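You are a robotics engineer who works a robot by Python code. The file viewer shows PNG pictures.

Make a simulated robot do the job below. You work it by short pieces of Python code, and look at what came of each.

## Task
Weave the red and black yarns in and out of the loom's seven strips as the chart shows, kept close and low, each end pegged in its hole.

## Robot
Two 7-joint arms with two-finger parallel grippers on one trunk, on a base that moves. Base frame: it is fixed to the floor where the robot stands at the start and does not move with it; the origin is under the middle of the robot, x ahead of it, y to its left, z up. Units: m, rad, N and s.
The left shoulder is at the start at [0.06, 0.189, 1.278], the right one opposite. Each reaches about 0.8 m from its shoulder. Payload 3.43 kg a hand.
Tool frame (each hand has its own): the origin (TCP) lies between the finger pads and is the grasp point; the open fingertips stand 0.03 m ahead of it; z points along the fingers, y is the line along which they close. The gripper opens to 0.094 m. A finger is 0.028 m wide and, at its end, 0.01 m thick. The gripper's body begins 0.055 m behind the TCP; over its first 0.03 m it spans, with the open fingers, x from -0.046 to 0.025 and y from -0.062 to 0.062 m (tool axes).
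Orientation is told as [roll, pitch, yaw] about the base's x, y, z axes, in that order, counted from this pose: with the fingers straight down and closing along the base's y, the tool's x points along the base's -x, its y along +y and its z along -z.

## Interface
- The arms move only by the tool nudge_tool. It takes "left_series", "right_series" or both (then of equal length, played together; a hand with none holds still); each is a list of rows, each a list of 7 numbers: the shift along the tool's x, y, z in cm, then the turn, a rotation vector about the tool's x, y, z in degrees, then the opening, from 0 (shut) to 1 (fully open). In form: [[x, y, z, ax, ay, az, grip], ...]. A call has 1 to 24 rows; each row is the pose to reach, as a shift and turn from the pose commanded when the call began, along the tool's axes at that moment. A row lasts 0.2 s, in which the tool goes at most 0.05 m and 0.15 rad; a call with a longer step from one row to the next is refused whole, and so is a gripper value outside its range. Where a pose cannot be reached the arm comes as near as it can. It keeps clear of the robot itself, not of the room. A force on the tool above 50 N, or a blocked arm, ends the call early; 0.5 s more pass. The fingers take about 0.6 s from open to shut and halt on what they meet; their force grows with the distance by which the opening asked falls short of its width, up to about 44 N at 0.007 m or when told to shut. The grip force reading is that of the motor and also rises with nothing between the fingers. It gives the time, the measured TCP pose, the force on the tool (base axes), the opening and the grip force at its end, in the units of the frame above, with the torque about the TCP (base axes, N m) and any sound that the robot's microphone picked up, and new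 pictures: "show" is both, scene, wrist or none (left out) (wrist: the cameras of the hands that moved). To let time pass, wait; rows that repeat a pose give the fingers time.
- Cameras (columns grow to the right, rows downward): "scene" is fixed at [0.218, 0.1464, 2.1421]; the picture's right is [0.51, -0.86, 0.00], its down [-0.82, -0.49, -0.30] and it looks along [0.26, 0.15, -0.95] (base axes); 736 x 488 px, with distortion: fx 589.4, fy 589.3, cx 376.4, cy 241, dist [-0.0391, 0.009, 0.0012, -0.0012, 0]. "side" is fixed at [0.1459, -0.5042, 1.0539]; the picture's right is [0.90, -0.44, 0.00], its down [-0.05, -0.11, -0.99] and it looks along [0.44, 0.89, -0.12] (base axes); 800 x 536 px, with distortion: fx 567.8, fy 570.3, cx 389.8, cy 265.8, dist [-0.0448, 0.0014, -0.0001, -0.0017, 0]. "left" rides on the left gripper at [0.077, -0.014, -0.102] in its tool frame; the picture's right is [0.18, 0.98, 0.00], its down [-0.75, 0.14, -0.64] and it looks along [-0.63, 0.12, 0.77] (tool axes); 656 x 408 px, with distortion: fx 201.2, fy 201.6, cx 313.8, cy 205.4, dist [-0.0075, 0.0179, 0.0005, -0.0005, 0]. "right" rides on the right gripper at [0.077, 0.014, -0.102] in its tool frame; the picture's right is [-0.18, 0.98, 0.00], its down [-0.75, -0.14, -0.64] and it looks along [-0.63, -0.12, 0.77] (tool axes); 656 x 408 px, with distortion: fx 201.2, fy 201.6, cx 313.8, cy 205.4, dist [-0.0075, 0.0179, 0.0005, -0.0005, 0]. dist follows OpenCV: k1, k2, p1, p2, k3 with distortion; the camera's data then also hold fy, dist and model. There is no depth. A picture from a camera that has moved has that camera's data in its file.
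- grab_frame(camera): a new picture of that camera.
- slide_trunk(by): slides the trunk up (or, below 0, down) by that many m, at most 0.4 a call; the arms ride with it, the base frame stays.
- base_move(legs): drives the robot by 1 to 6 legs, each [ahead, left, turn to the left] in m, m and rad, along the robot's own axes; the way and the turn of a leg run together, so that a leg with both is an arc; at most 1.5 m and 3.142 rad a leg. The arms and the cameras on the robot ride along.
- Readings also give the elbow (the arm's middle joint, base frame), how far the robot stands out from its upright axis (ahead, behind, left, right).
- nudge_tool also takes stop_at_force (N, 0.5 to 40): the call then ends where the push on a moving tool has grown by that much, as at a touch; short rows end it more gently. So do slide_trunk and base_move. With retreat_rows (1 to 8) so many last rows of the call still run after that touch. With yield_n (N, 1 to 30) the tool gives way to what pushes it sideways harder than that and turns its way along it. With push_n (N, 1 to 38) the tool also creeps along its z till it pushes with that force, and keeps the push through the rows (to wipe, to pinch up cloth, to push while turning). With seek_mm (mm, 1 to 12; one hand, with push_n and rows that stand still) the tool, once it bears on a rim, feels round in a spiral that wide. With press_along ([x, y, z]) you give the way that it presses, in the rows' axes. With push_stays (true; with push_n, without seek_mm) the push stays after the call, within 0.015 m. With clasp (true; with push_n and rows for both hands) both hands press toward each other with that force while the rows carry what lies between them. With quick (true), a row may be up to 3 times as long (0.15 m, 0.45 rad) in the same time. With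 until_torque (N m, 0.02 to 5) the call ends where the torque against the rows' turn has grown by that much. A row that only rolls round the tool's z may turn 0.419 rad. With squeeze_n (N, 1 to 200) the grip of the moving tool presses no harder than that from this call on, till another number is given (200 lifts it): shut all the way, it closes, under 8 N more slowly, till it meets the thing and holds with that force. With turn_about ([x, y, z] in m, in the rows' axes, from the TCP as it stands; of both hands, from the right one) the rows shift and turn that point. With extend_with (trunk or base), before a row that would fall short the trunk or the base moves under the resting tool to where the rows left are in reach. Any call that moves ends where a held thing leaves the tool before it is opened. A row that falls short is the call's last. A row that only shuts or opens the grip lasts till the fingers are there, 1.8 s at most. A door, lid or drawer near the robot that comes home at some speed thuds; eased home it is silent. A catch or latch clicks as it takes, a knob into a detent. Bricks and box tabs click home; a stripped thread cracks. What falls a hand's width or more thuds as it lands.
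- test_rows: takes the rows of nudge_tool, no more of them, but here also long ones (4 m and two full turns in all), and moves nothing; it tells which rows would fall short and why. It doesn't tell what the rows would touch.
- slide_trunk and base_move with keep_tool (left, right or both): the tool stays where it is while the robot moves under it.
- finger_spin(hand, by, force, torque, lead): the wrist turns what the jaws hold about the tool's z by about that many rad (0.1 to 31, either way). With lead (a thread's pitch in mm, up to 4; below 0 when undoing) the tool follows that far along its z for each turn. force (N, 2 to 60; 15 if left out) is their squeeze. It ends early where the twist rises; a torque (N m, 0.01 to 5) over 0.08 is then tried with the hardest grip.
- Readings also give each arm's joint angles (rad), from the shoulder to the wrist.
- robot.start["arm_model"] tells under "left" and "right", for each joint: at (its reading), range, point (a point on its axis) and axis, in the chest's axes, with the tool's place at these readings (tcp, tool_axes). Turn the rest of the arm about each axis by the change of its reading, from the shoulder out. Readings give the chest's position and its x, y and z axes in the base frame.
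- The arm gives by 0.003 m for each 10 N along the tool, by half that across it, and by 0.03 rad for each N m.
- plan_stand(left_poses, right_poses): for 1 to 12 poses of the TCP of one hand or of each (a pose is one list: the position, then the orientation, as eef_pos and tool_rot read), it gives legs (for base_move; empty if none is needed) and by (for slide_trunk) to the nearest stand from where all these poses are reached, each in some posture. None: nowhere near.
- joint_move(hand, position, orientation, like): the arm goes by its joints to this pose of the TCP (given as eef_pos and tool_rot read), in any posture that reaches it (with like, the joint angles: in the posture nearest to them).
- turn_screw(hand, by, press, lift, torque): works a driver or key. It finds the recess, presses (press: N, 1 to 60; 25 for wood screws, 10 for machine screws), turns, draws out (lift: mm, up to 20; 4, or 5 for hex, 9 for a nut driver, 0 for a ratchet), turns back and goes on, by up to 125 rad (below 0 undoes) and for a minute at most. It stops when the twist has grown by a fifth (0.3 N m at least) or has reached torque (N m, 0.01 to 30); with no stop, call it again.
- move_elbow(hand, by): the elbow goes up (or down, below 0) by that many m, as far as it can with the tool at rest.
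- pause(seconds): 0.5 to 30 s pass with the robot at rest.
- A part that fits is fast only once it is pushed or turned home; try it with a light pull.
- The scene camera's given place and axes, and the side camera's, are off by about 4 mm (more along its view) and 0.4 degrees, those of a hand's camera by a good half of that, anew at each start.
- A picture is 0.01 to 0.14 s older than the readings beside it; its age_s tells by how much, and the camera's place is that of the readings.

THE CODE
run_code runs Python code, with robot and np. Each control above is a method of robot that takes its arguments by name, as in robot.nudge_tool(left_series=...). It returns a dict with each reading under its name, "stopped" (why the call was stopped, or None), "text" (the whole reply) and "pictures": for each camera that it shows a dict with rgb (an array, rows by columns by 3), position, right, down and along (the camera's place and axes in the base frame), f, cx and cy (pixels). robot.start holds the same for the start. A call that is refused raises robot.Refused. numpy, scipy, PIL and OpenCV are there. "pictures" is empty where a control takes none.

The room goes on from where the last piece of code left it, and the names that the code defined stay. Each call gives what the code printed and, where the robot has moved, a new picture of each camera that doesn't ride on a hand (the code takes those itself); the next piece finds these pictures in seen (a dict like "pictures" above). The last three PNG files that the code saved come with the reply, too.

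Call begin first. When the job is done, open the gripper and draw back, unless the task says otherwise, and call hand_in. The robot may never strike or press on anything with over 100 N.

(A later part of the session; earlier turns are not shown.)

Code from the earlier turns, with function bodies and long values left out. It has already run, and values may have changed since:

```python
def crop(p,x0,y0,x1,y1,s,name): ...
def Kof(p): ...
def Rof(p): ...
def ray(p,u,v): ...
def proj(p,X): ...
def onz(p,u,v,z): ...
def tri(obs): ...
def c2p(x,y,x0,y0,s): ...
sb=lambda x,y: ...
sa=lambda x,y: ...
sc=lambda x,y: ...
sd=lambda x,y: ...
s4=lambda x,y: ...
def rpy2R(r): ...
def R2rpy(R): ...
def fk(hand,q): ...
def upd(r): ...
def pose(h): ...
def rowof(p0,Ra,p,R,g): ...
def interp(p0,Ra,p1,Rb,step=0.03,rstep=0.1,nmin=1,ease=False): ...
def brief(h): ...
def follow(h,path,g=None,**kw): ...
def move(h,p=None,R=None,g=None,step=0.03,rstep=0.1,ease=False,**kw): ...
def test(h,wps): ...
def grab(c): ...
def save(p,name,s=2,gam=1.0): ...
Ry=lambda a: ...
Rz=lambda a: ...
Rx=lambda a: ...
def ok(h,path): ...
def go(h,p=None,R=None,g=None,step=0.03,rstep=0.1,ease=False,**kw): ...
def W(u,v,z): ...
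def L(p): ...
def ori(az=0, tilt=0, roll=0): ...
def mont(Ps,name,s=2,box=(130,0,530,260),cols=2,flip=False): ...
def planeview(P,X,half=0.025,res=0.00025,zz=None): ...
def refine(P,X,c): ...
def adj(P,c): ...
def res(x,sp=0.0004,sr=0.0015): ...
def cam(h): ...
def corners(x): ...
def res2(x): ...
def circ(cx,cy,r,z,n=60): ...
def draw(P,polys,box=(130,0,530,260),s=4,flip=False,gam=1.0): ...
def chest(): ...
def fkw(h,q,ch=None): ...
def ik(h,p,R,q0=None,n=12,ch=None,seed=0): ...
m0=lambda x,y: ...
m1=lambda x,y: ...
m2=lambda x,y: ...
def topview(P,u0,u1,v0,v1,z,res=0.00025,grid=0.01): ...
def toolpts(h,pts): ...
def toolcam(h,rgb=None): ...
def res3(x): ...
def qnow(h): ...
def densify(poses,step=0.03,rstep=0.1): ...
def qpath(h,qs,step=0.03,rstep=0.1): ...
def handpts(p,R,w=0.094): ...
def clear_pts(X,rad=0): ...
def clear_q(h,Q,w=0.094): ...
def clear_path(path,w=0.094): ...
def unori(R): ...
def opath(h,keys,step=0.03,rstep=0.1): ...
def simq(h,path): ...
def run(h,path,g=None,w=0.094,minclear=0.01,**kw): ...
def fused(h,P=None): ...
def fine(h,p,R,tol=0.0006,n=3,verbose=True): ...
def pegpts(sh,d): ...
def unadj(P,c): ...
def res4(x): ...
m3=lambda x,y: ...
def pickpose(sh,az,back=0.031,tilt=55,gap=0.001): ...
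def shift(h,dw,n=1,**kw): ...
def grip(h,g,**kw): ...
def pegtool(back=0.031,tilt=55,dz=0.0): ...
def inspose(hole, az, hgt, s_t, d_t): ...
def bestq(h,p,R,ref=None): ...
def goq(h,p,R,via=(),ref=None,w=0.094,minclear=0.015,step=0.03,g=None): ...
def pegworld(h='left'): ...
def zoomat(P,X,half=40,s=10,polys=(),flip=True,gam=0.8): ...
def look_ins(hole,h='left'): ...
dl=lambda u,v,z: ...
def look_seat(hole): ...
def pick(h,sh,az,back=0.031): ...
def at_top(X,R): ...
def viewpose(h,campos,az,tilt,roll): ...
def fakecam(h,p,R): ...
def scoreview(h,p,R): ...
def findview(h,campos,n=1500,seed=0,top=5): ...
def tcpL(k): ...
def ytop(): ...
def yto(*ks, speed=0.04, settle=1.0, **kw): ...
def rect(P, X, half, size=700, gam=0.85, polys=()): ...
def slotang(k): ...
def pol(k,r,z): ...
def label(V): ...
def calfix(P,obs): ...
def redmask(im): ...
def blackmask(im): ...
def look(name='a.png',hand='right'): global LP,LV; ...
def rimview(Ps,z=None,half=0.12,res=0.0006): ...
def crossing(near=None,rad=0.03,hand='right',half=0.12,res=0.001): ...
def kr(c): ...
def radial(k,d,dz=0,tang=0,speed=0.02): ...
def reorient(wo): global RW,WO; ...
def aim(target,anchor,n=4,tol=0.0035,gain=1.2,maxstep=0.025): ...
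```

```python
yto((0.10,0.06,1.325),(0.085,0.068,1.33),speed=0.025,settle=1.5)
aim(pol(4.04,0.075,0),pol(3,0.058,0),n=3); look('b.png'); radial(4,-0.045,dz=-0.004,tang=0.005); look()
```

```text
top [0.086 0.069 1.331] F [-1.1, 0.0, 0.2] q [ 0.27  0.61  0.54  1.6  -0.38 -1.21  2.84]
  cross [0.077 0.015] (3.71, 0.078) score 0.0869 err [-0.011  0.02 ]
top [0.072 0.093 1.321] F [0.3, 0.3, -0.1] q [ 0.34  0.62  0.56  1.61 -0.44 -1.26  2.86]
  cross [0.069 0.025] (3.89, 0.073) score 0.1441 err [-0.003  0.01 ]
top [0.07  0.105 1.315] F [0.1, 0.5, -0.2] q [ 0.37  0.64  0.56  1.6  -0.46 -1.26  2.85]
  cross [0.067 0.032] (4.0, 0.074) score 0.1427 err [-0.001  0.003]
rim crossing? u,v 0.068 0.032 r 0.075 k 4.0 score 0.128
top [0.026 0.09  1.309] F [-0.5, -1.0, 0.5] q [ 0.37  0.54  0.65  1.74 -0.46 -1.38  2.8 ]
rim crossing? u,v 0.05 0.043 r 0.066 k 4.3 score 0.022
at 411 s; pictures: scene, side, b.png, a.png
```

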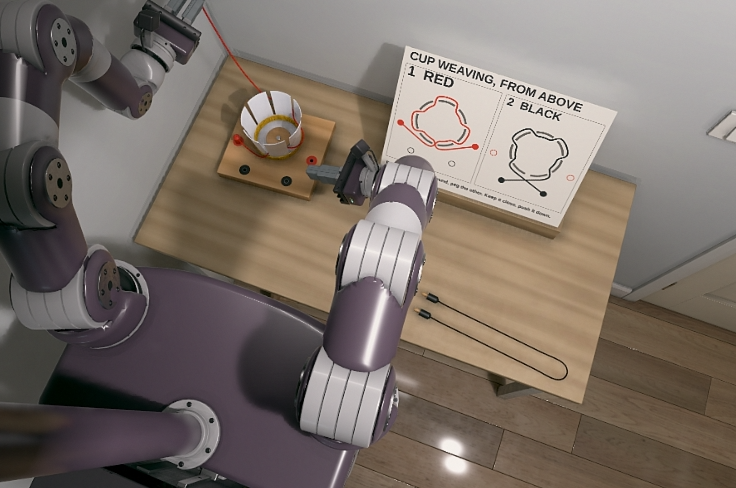

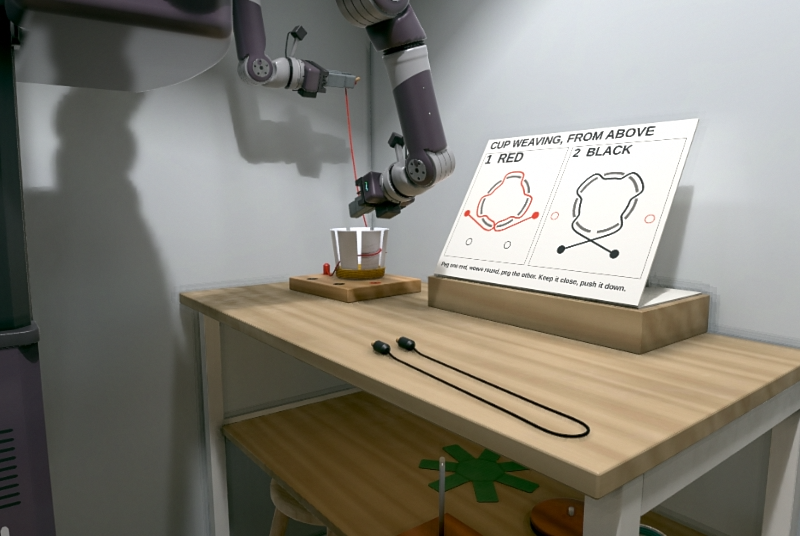

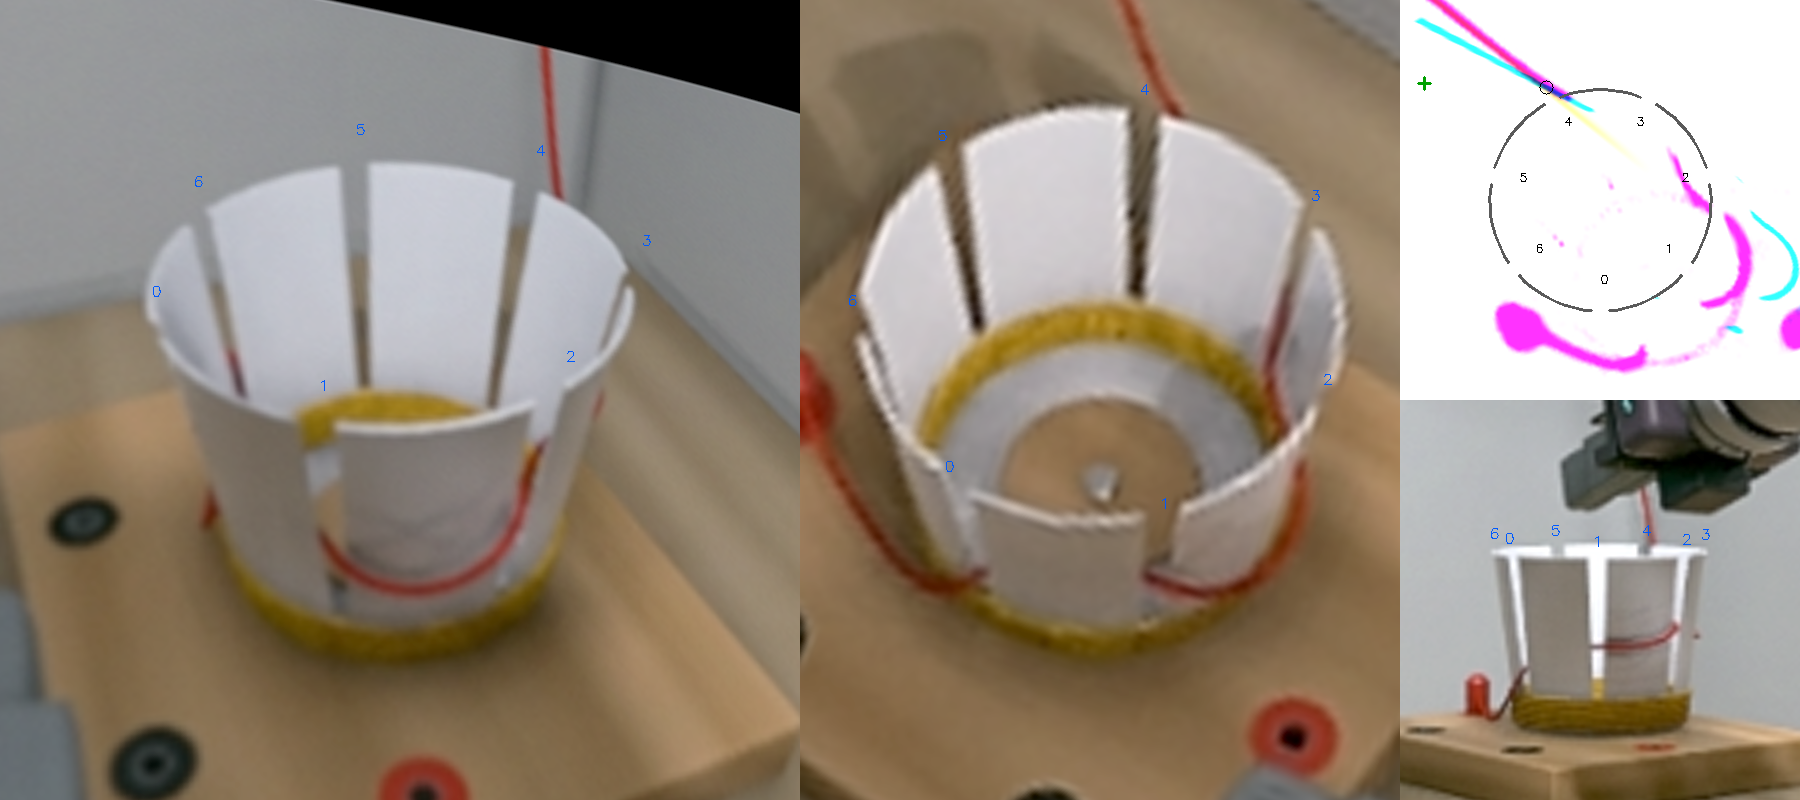

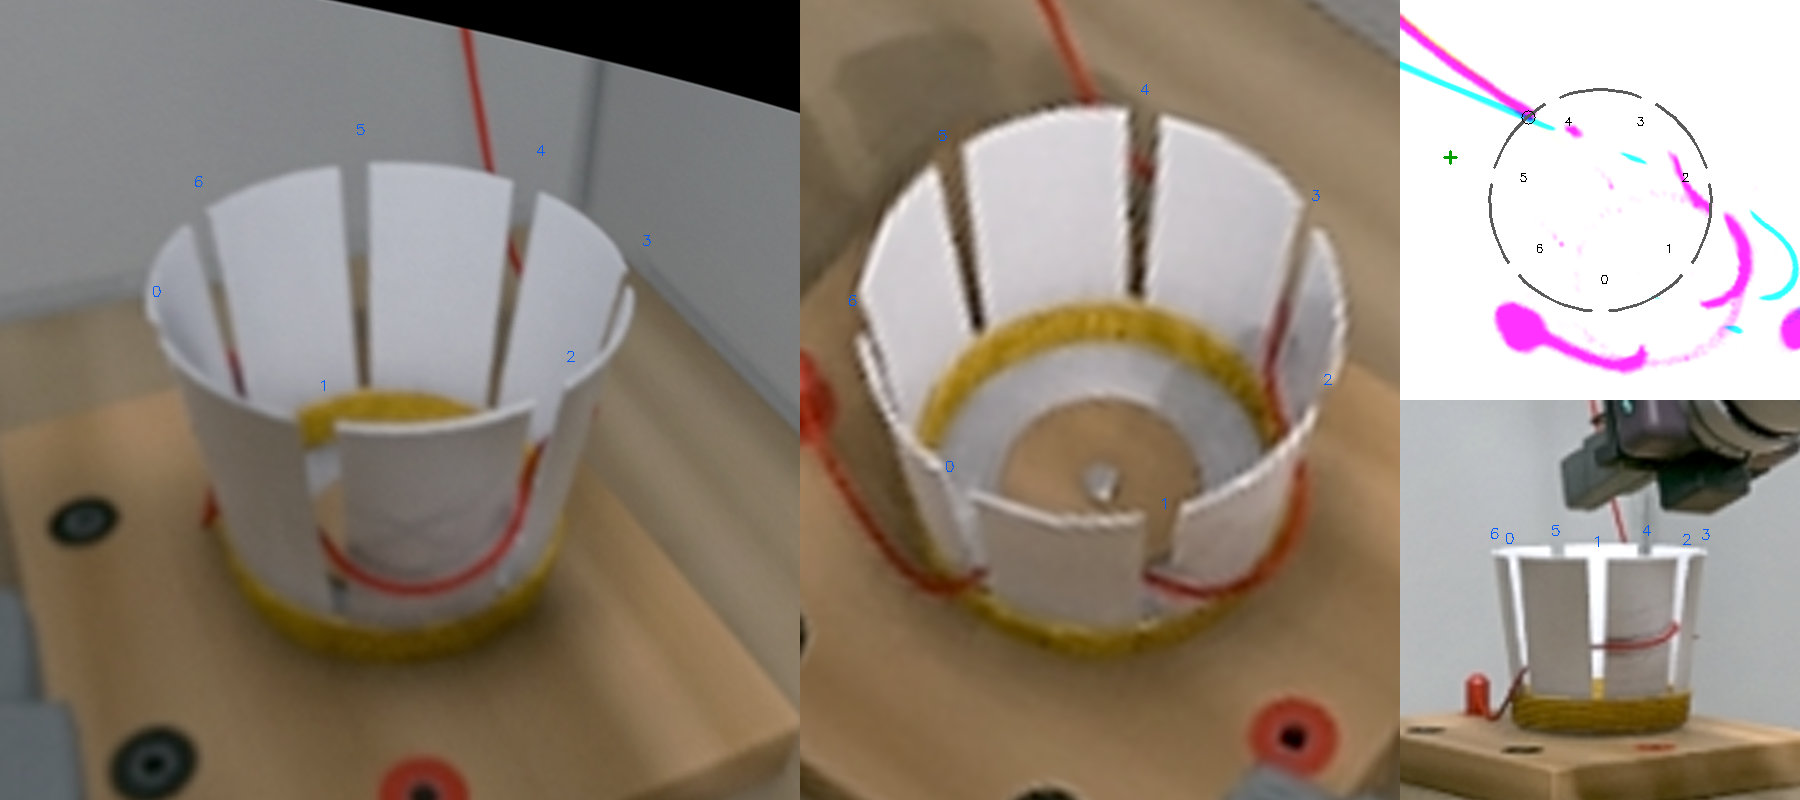

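```python
yto((0.03,0.055,1.322),(0.02,0.04,1.324),speed=0.015,settle=1.5); look()
```

```text
top [0.02  0.041 1.325] F [-0.5, 0.0, -0.1] q [ 0.22  0.47  0.67  1.82 -0.29 -1.4   2.76]
rim crossing? u,v 0.051 0.022 r 0.055 k 3.95 score 0.092
at 417 s; pictures: scene, side, a.png
```

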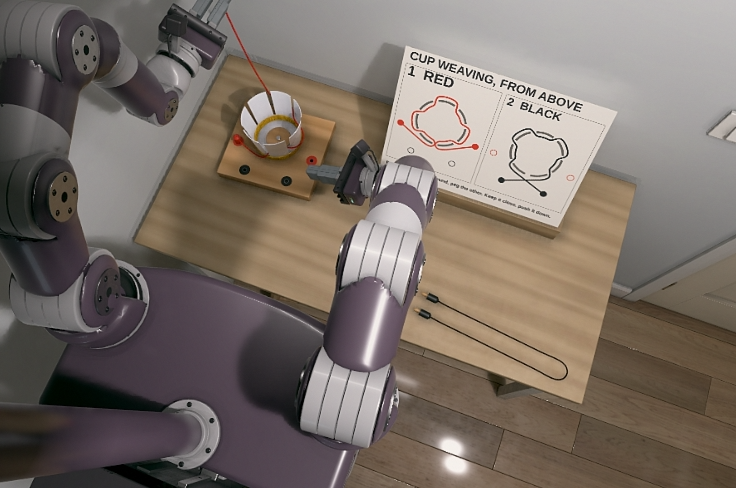

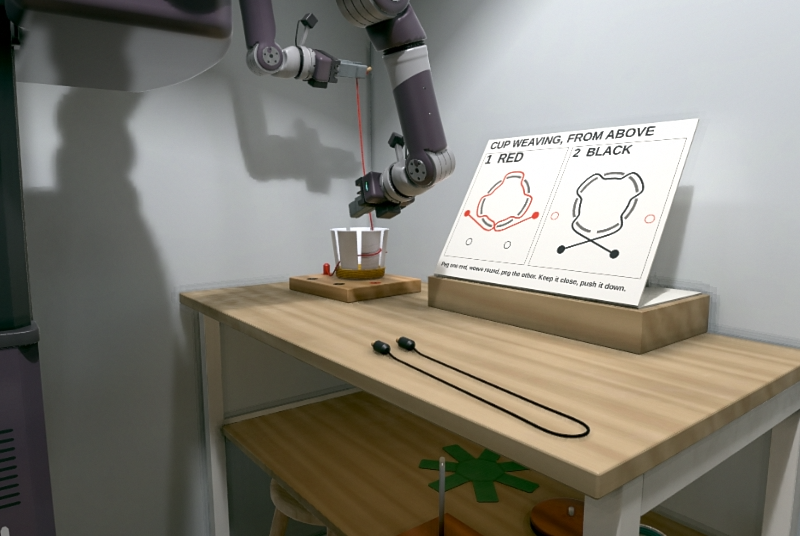

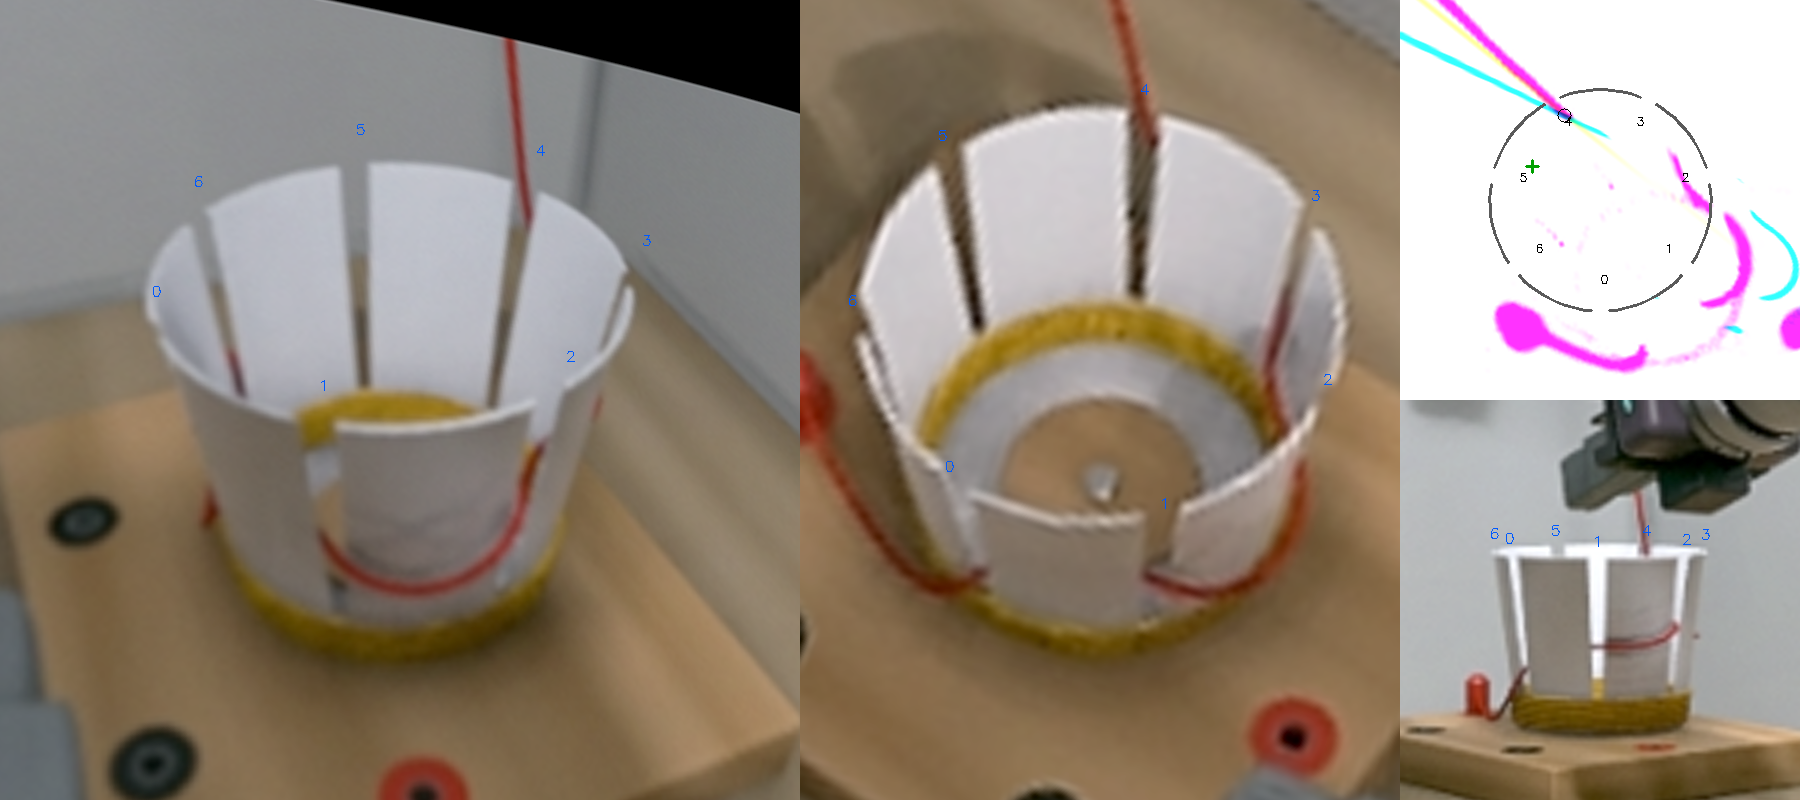

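```python
yto((-0.02,0.04,1.305),(-0.06,0.04,1.27),speed=0.025,settle=0.5)
upd(robot.slide_trunk(by=-0.10,keep_tool='both')); brief('left'); brief('right')
reorient((15,88,-155))
yto((-0.07,0.04,1.245),(-0.055,0.04,1.215),speed=0.025,settle=1.5); look()
```

```text
top [-0.058  0.039  1.269] F [-0.4, 0.6, 0.1] q [ 0.28  0.51  0.86  1.91 -0.36 -1.7   2.66]
left t 425.1 pos [0.5748 0.698  1.2813] rot [-1.573  1.133  1.675] F [0.1, -0.5, -0.7] w 0.0143 gf 43.9 q [0.281, 0.475, 0.881, 1.904, -0.36, -1.684, 2.662] stop None
right t 425.1 pos [0.5775 0.4961 1.0318] rot [-0.273  1.209 -1.644] F [0.5, -0.2, -0.2] w 0.0 gf 21.2 q [-0.089, 1.384, 0.59, 0.845, -1.634, -1.223, -2.698] stop None
[-0.09  0.45  0.86  1.92  0.42 -1.62  2.74]
top [-0.052  0.041  1.216] F [0.1, 0.9, 0.6] q [-0.08  0.64  0.9   1.74  0.41 -1.67  2.76]
rim crossing? u,v -0.041 0.023 r 0.047 k 6.44 score 0.017
at 433 s; pictures: scene, side, a.png
```

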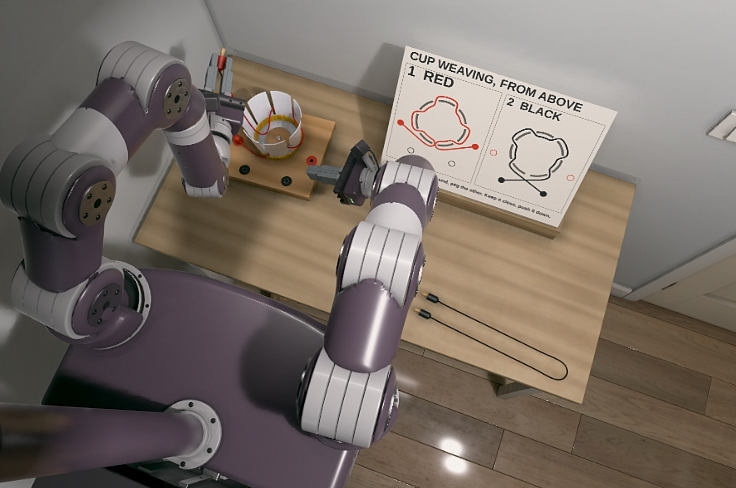

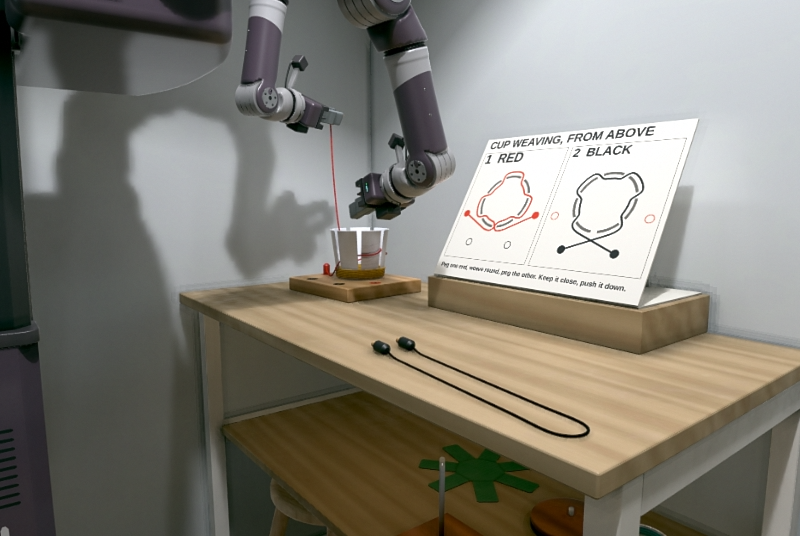

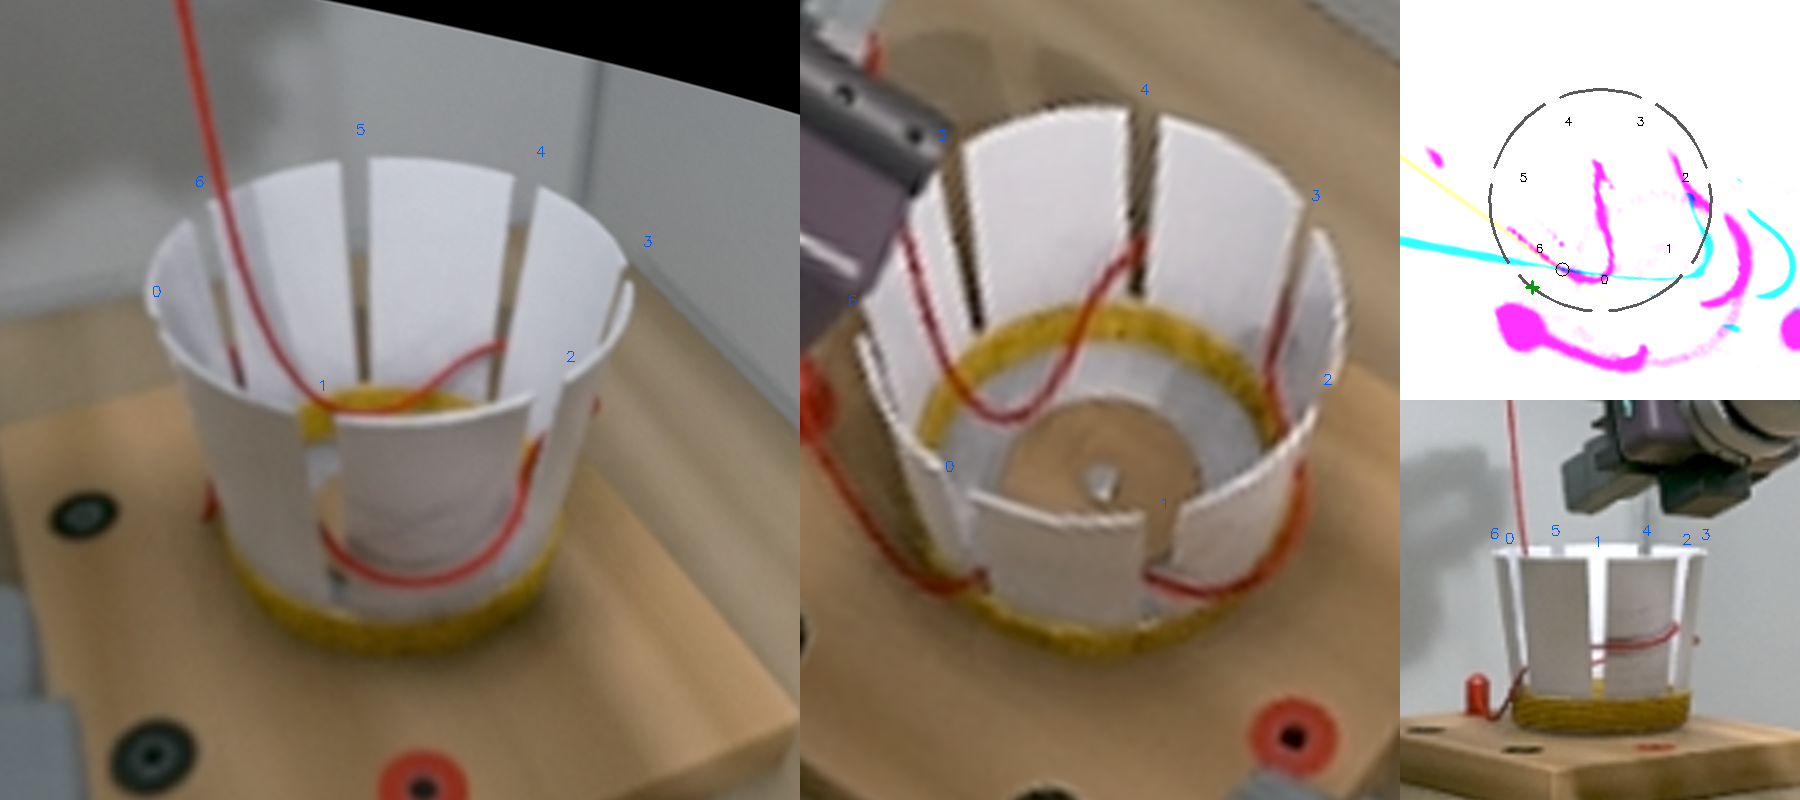

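```python
yto((-0.03,0.045,1.255),(0.0,0.055,1.282),speed=0.025,settle=1.5)
aim(pol(5,0.056,0),pol(4,0.056,0),n=3); look('b.png'); radial(5,0.04,dz=-0.008); look()
```

```text
top [-0.001  0.053  1.283] F [-0.6, -0.2, -0.1] q [-0.01  0.49  0.77  1.78  0.34 -1.45  2.67]
  cross [0.019 0.031] (4.64, 0.036) score 0.0207 err [-0.007  0.024]
top [-0.008  0.084  1.271] F [-0.6, -1.1, 0.0] q [ 0.1   0.51  0.8   1.77  0.23 -1.47  2.68]
  cross [0.006 0.049] (5.11, 0.049) score 0.0368 err [0.006 0.006]
top [-0.001  0.091  1.271] F [0.8, -0.5, -0.9] q [ 0.12  0.52  0.78  1.75  0.21 -1.46  2.68]
  cross [0.013 0.054] (4.99, 0.056) score 0.0503 err [-0.001  0.001]
rim crossing? u,v 0.014 0.055 r 0.057 k 4.98 score 0.03
top [0.007 0.127 1.265] F [0.5, 0.4, 1.1] q [ 0.23  0.56  0.77  1.7   0.11 -1.43  2.7 ]
rim crossing? u,v 0.015 0.061 r 0.062 k 4.98 score 0.074
at 448 s; pictures: scene, side, b.png, a.png
```

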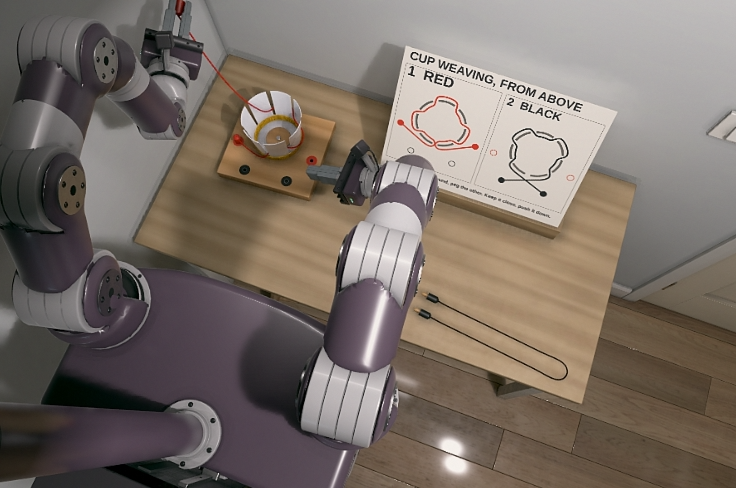

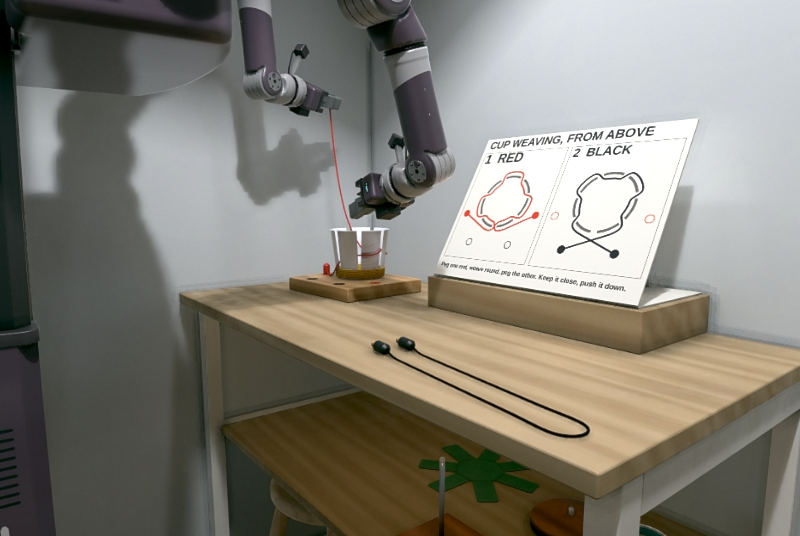

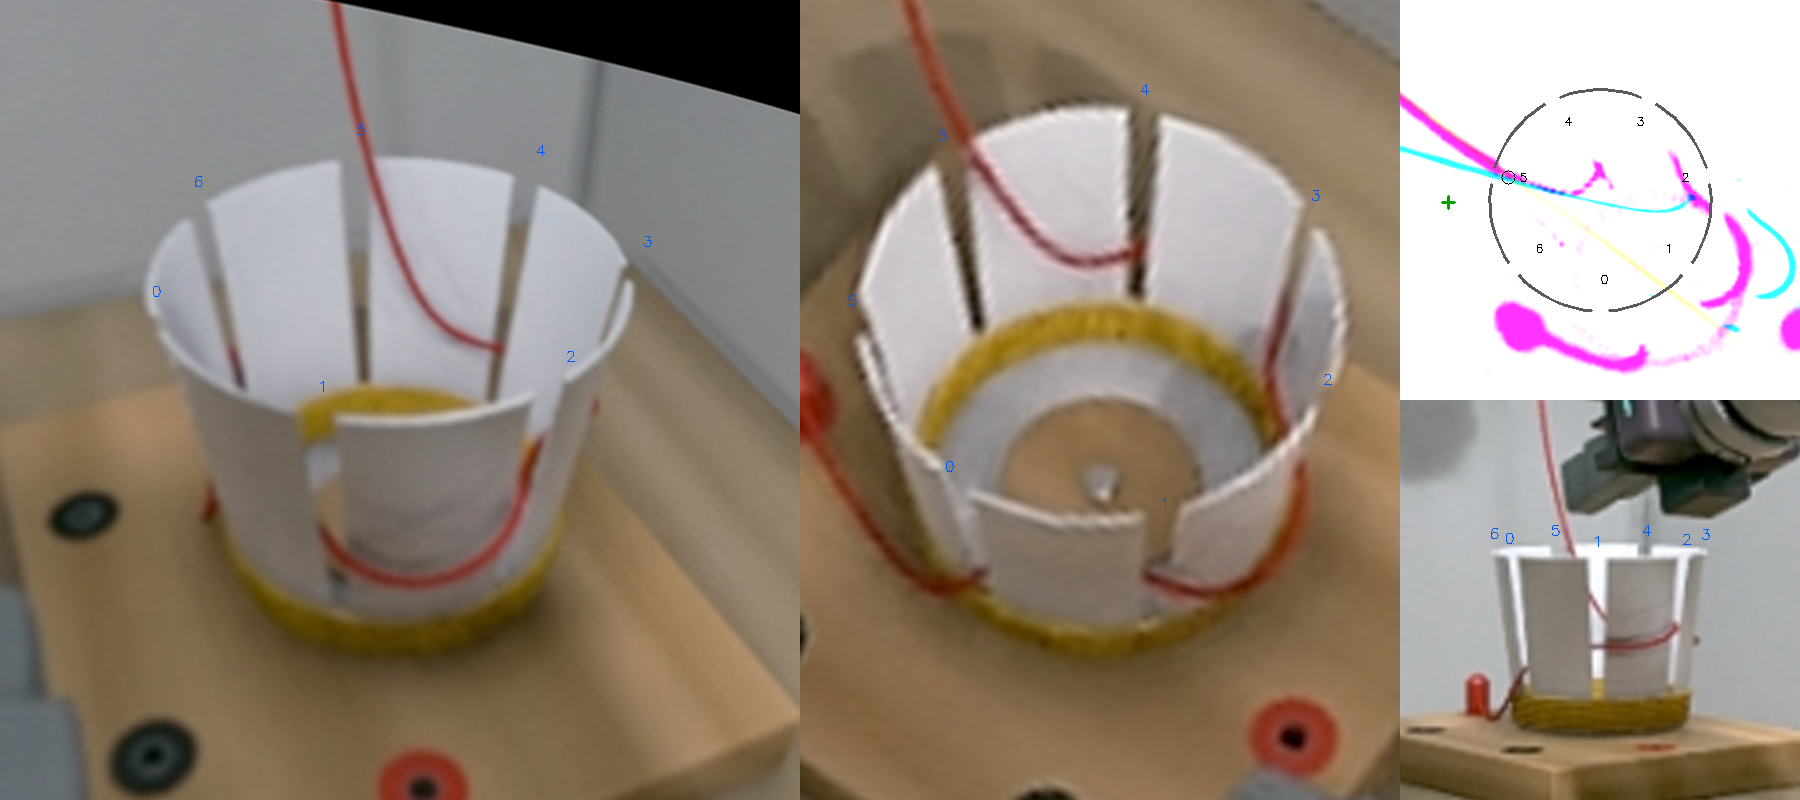

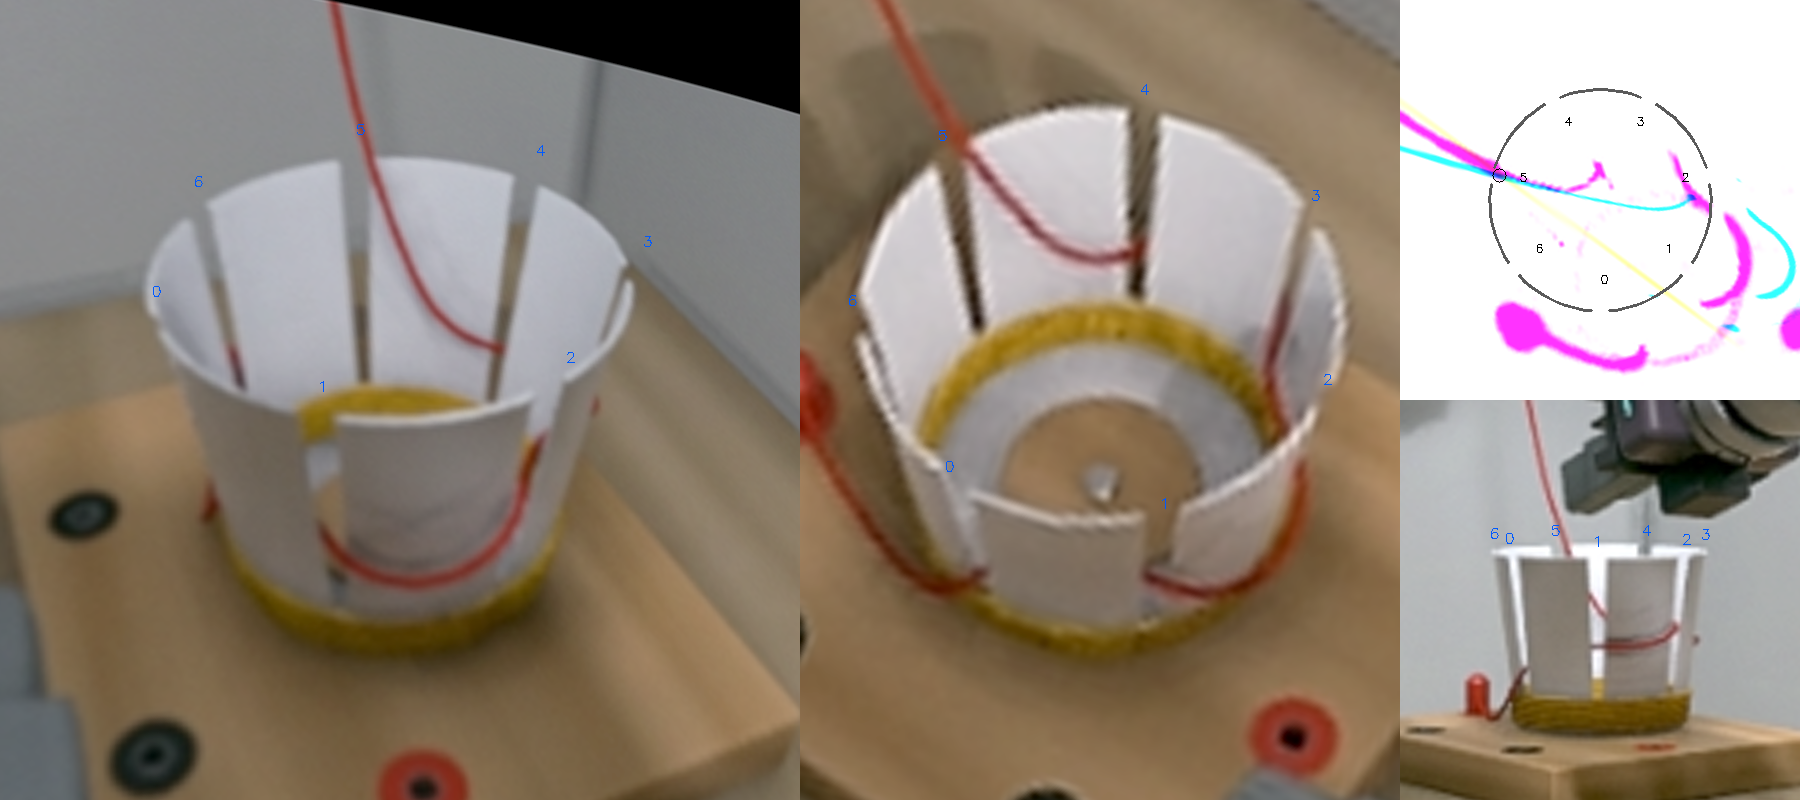

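```python
yto((-0.004,0.132,1.256),(-0.012,0.14,1.24),speed=0.015,settle=1.5); look()
```

```text
top [-0.012  0.141  1.239] F [0.3, -0.5, -0.1] q [ 0.29  0.61  0.82  1.68  0.04 -1.51  2.71]
rim crossing? u,v -0.002 0.087 r 0.087 k 5.28 score 0.054
at 453 s; pictures: scene, side, a.png
```

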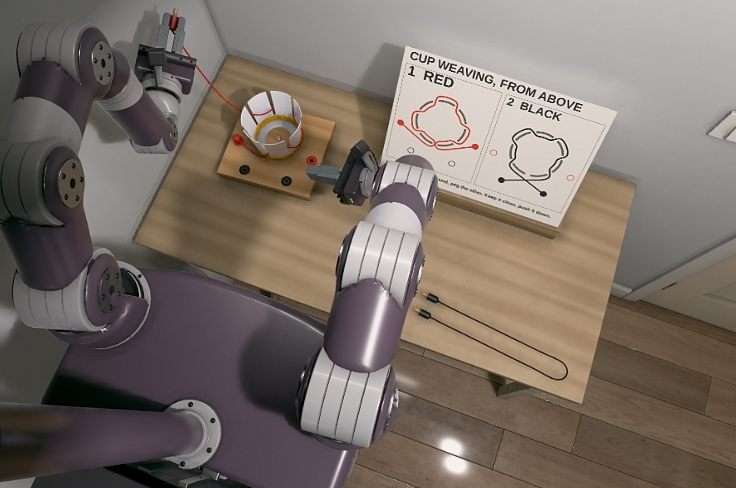

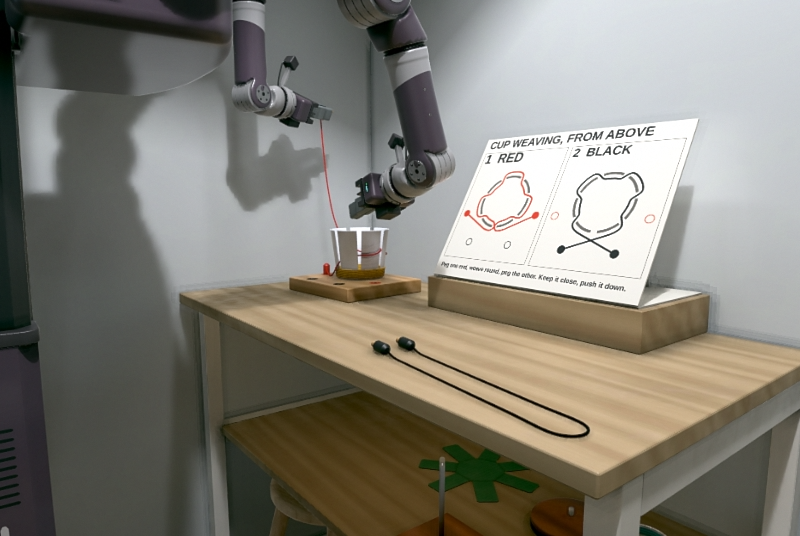

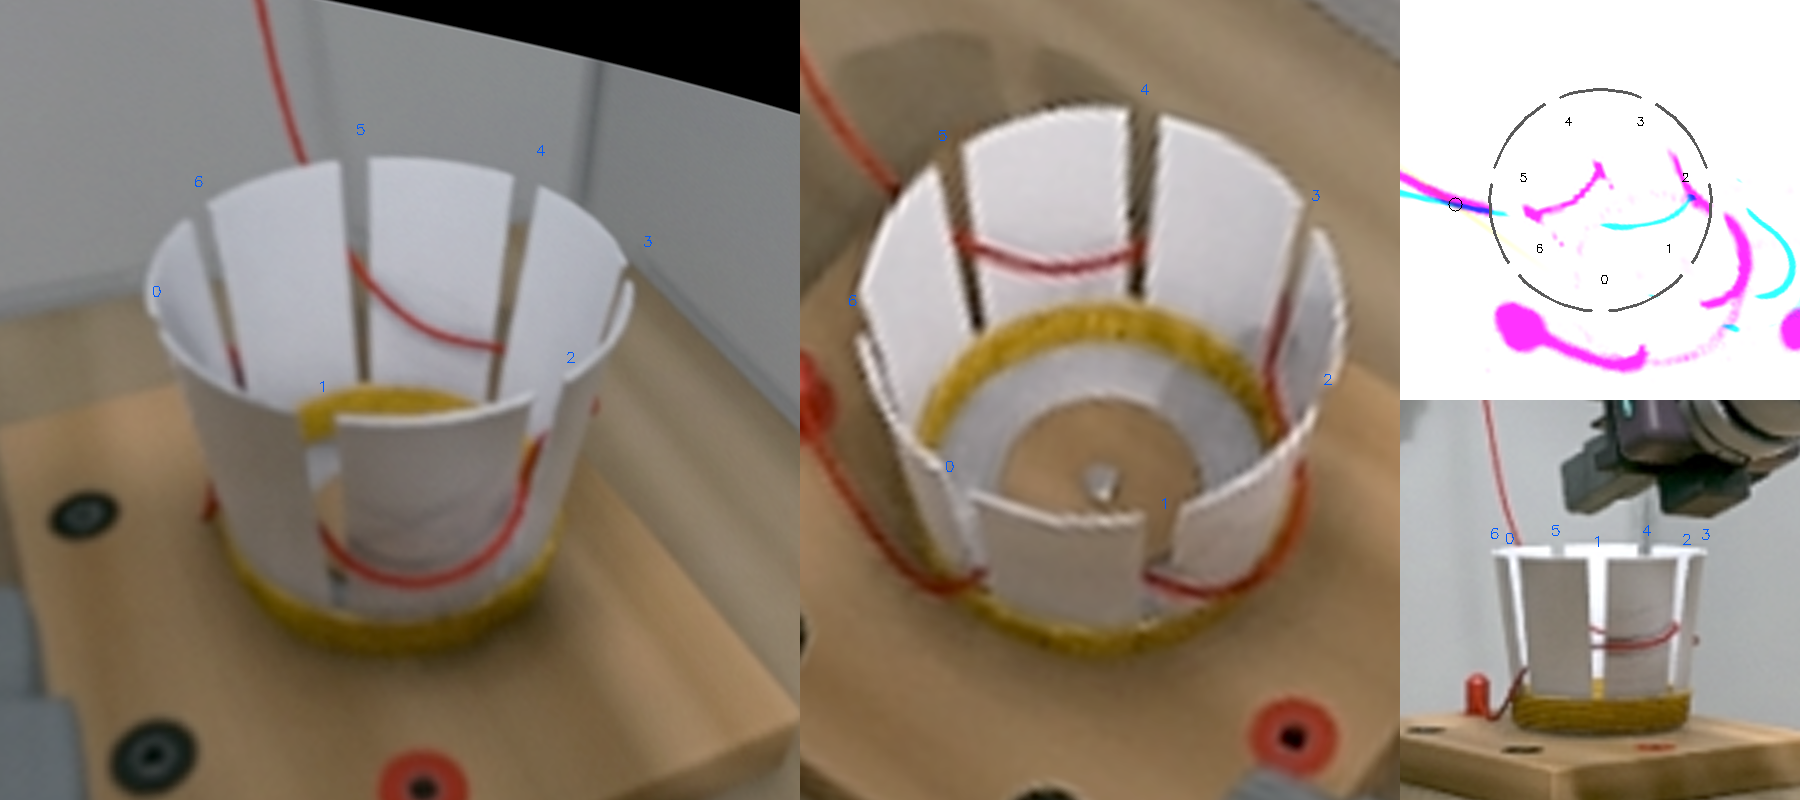

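```python
reorient((15,68,-160))
yto((-0.035,0.145,1.20),(-0.045,0.14,1.15),speed=0.025,settle=1.0); look('b.png')
yto((-0.06,0.10,1.19),(-0.065,0.075,1.205),speed=0.025,settle=1.5); look()
```

```text
[ 0.29  0.45  0.68  1.81  0.04 -0.99  2.78]
top [-0.045  0.139  1.15 ] F [0.1, -0.4, -0.1] q [ 0.31  0.67  0.81  1.7   0.02 -1.23  2.8 ]
rim crossing? u,v -0.044 0.12 r 0.128 k 5.64 score 0.002
top [-0.065  0.077  1.204] F [0.6, -0.2, -0.9] q [ 0.09  0.47  0.81  1.92  0.24 -1.24  2.81]
rim crossing? u,v -0.042 0.08 r 0.09 k 5.79 score 0.023
at 467 s; pictures: scene, side, b.png, a.png
```

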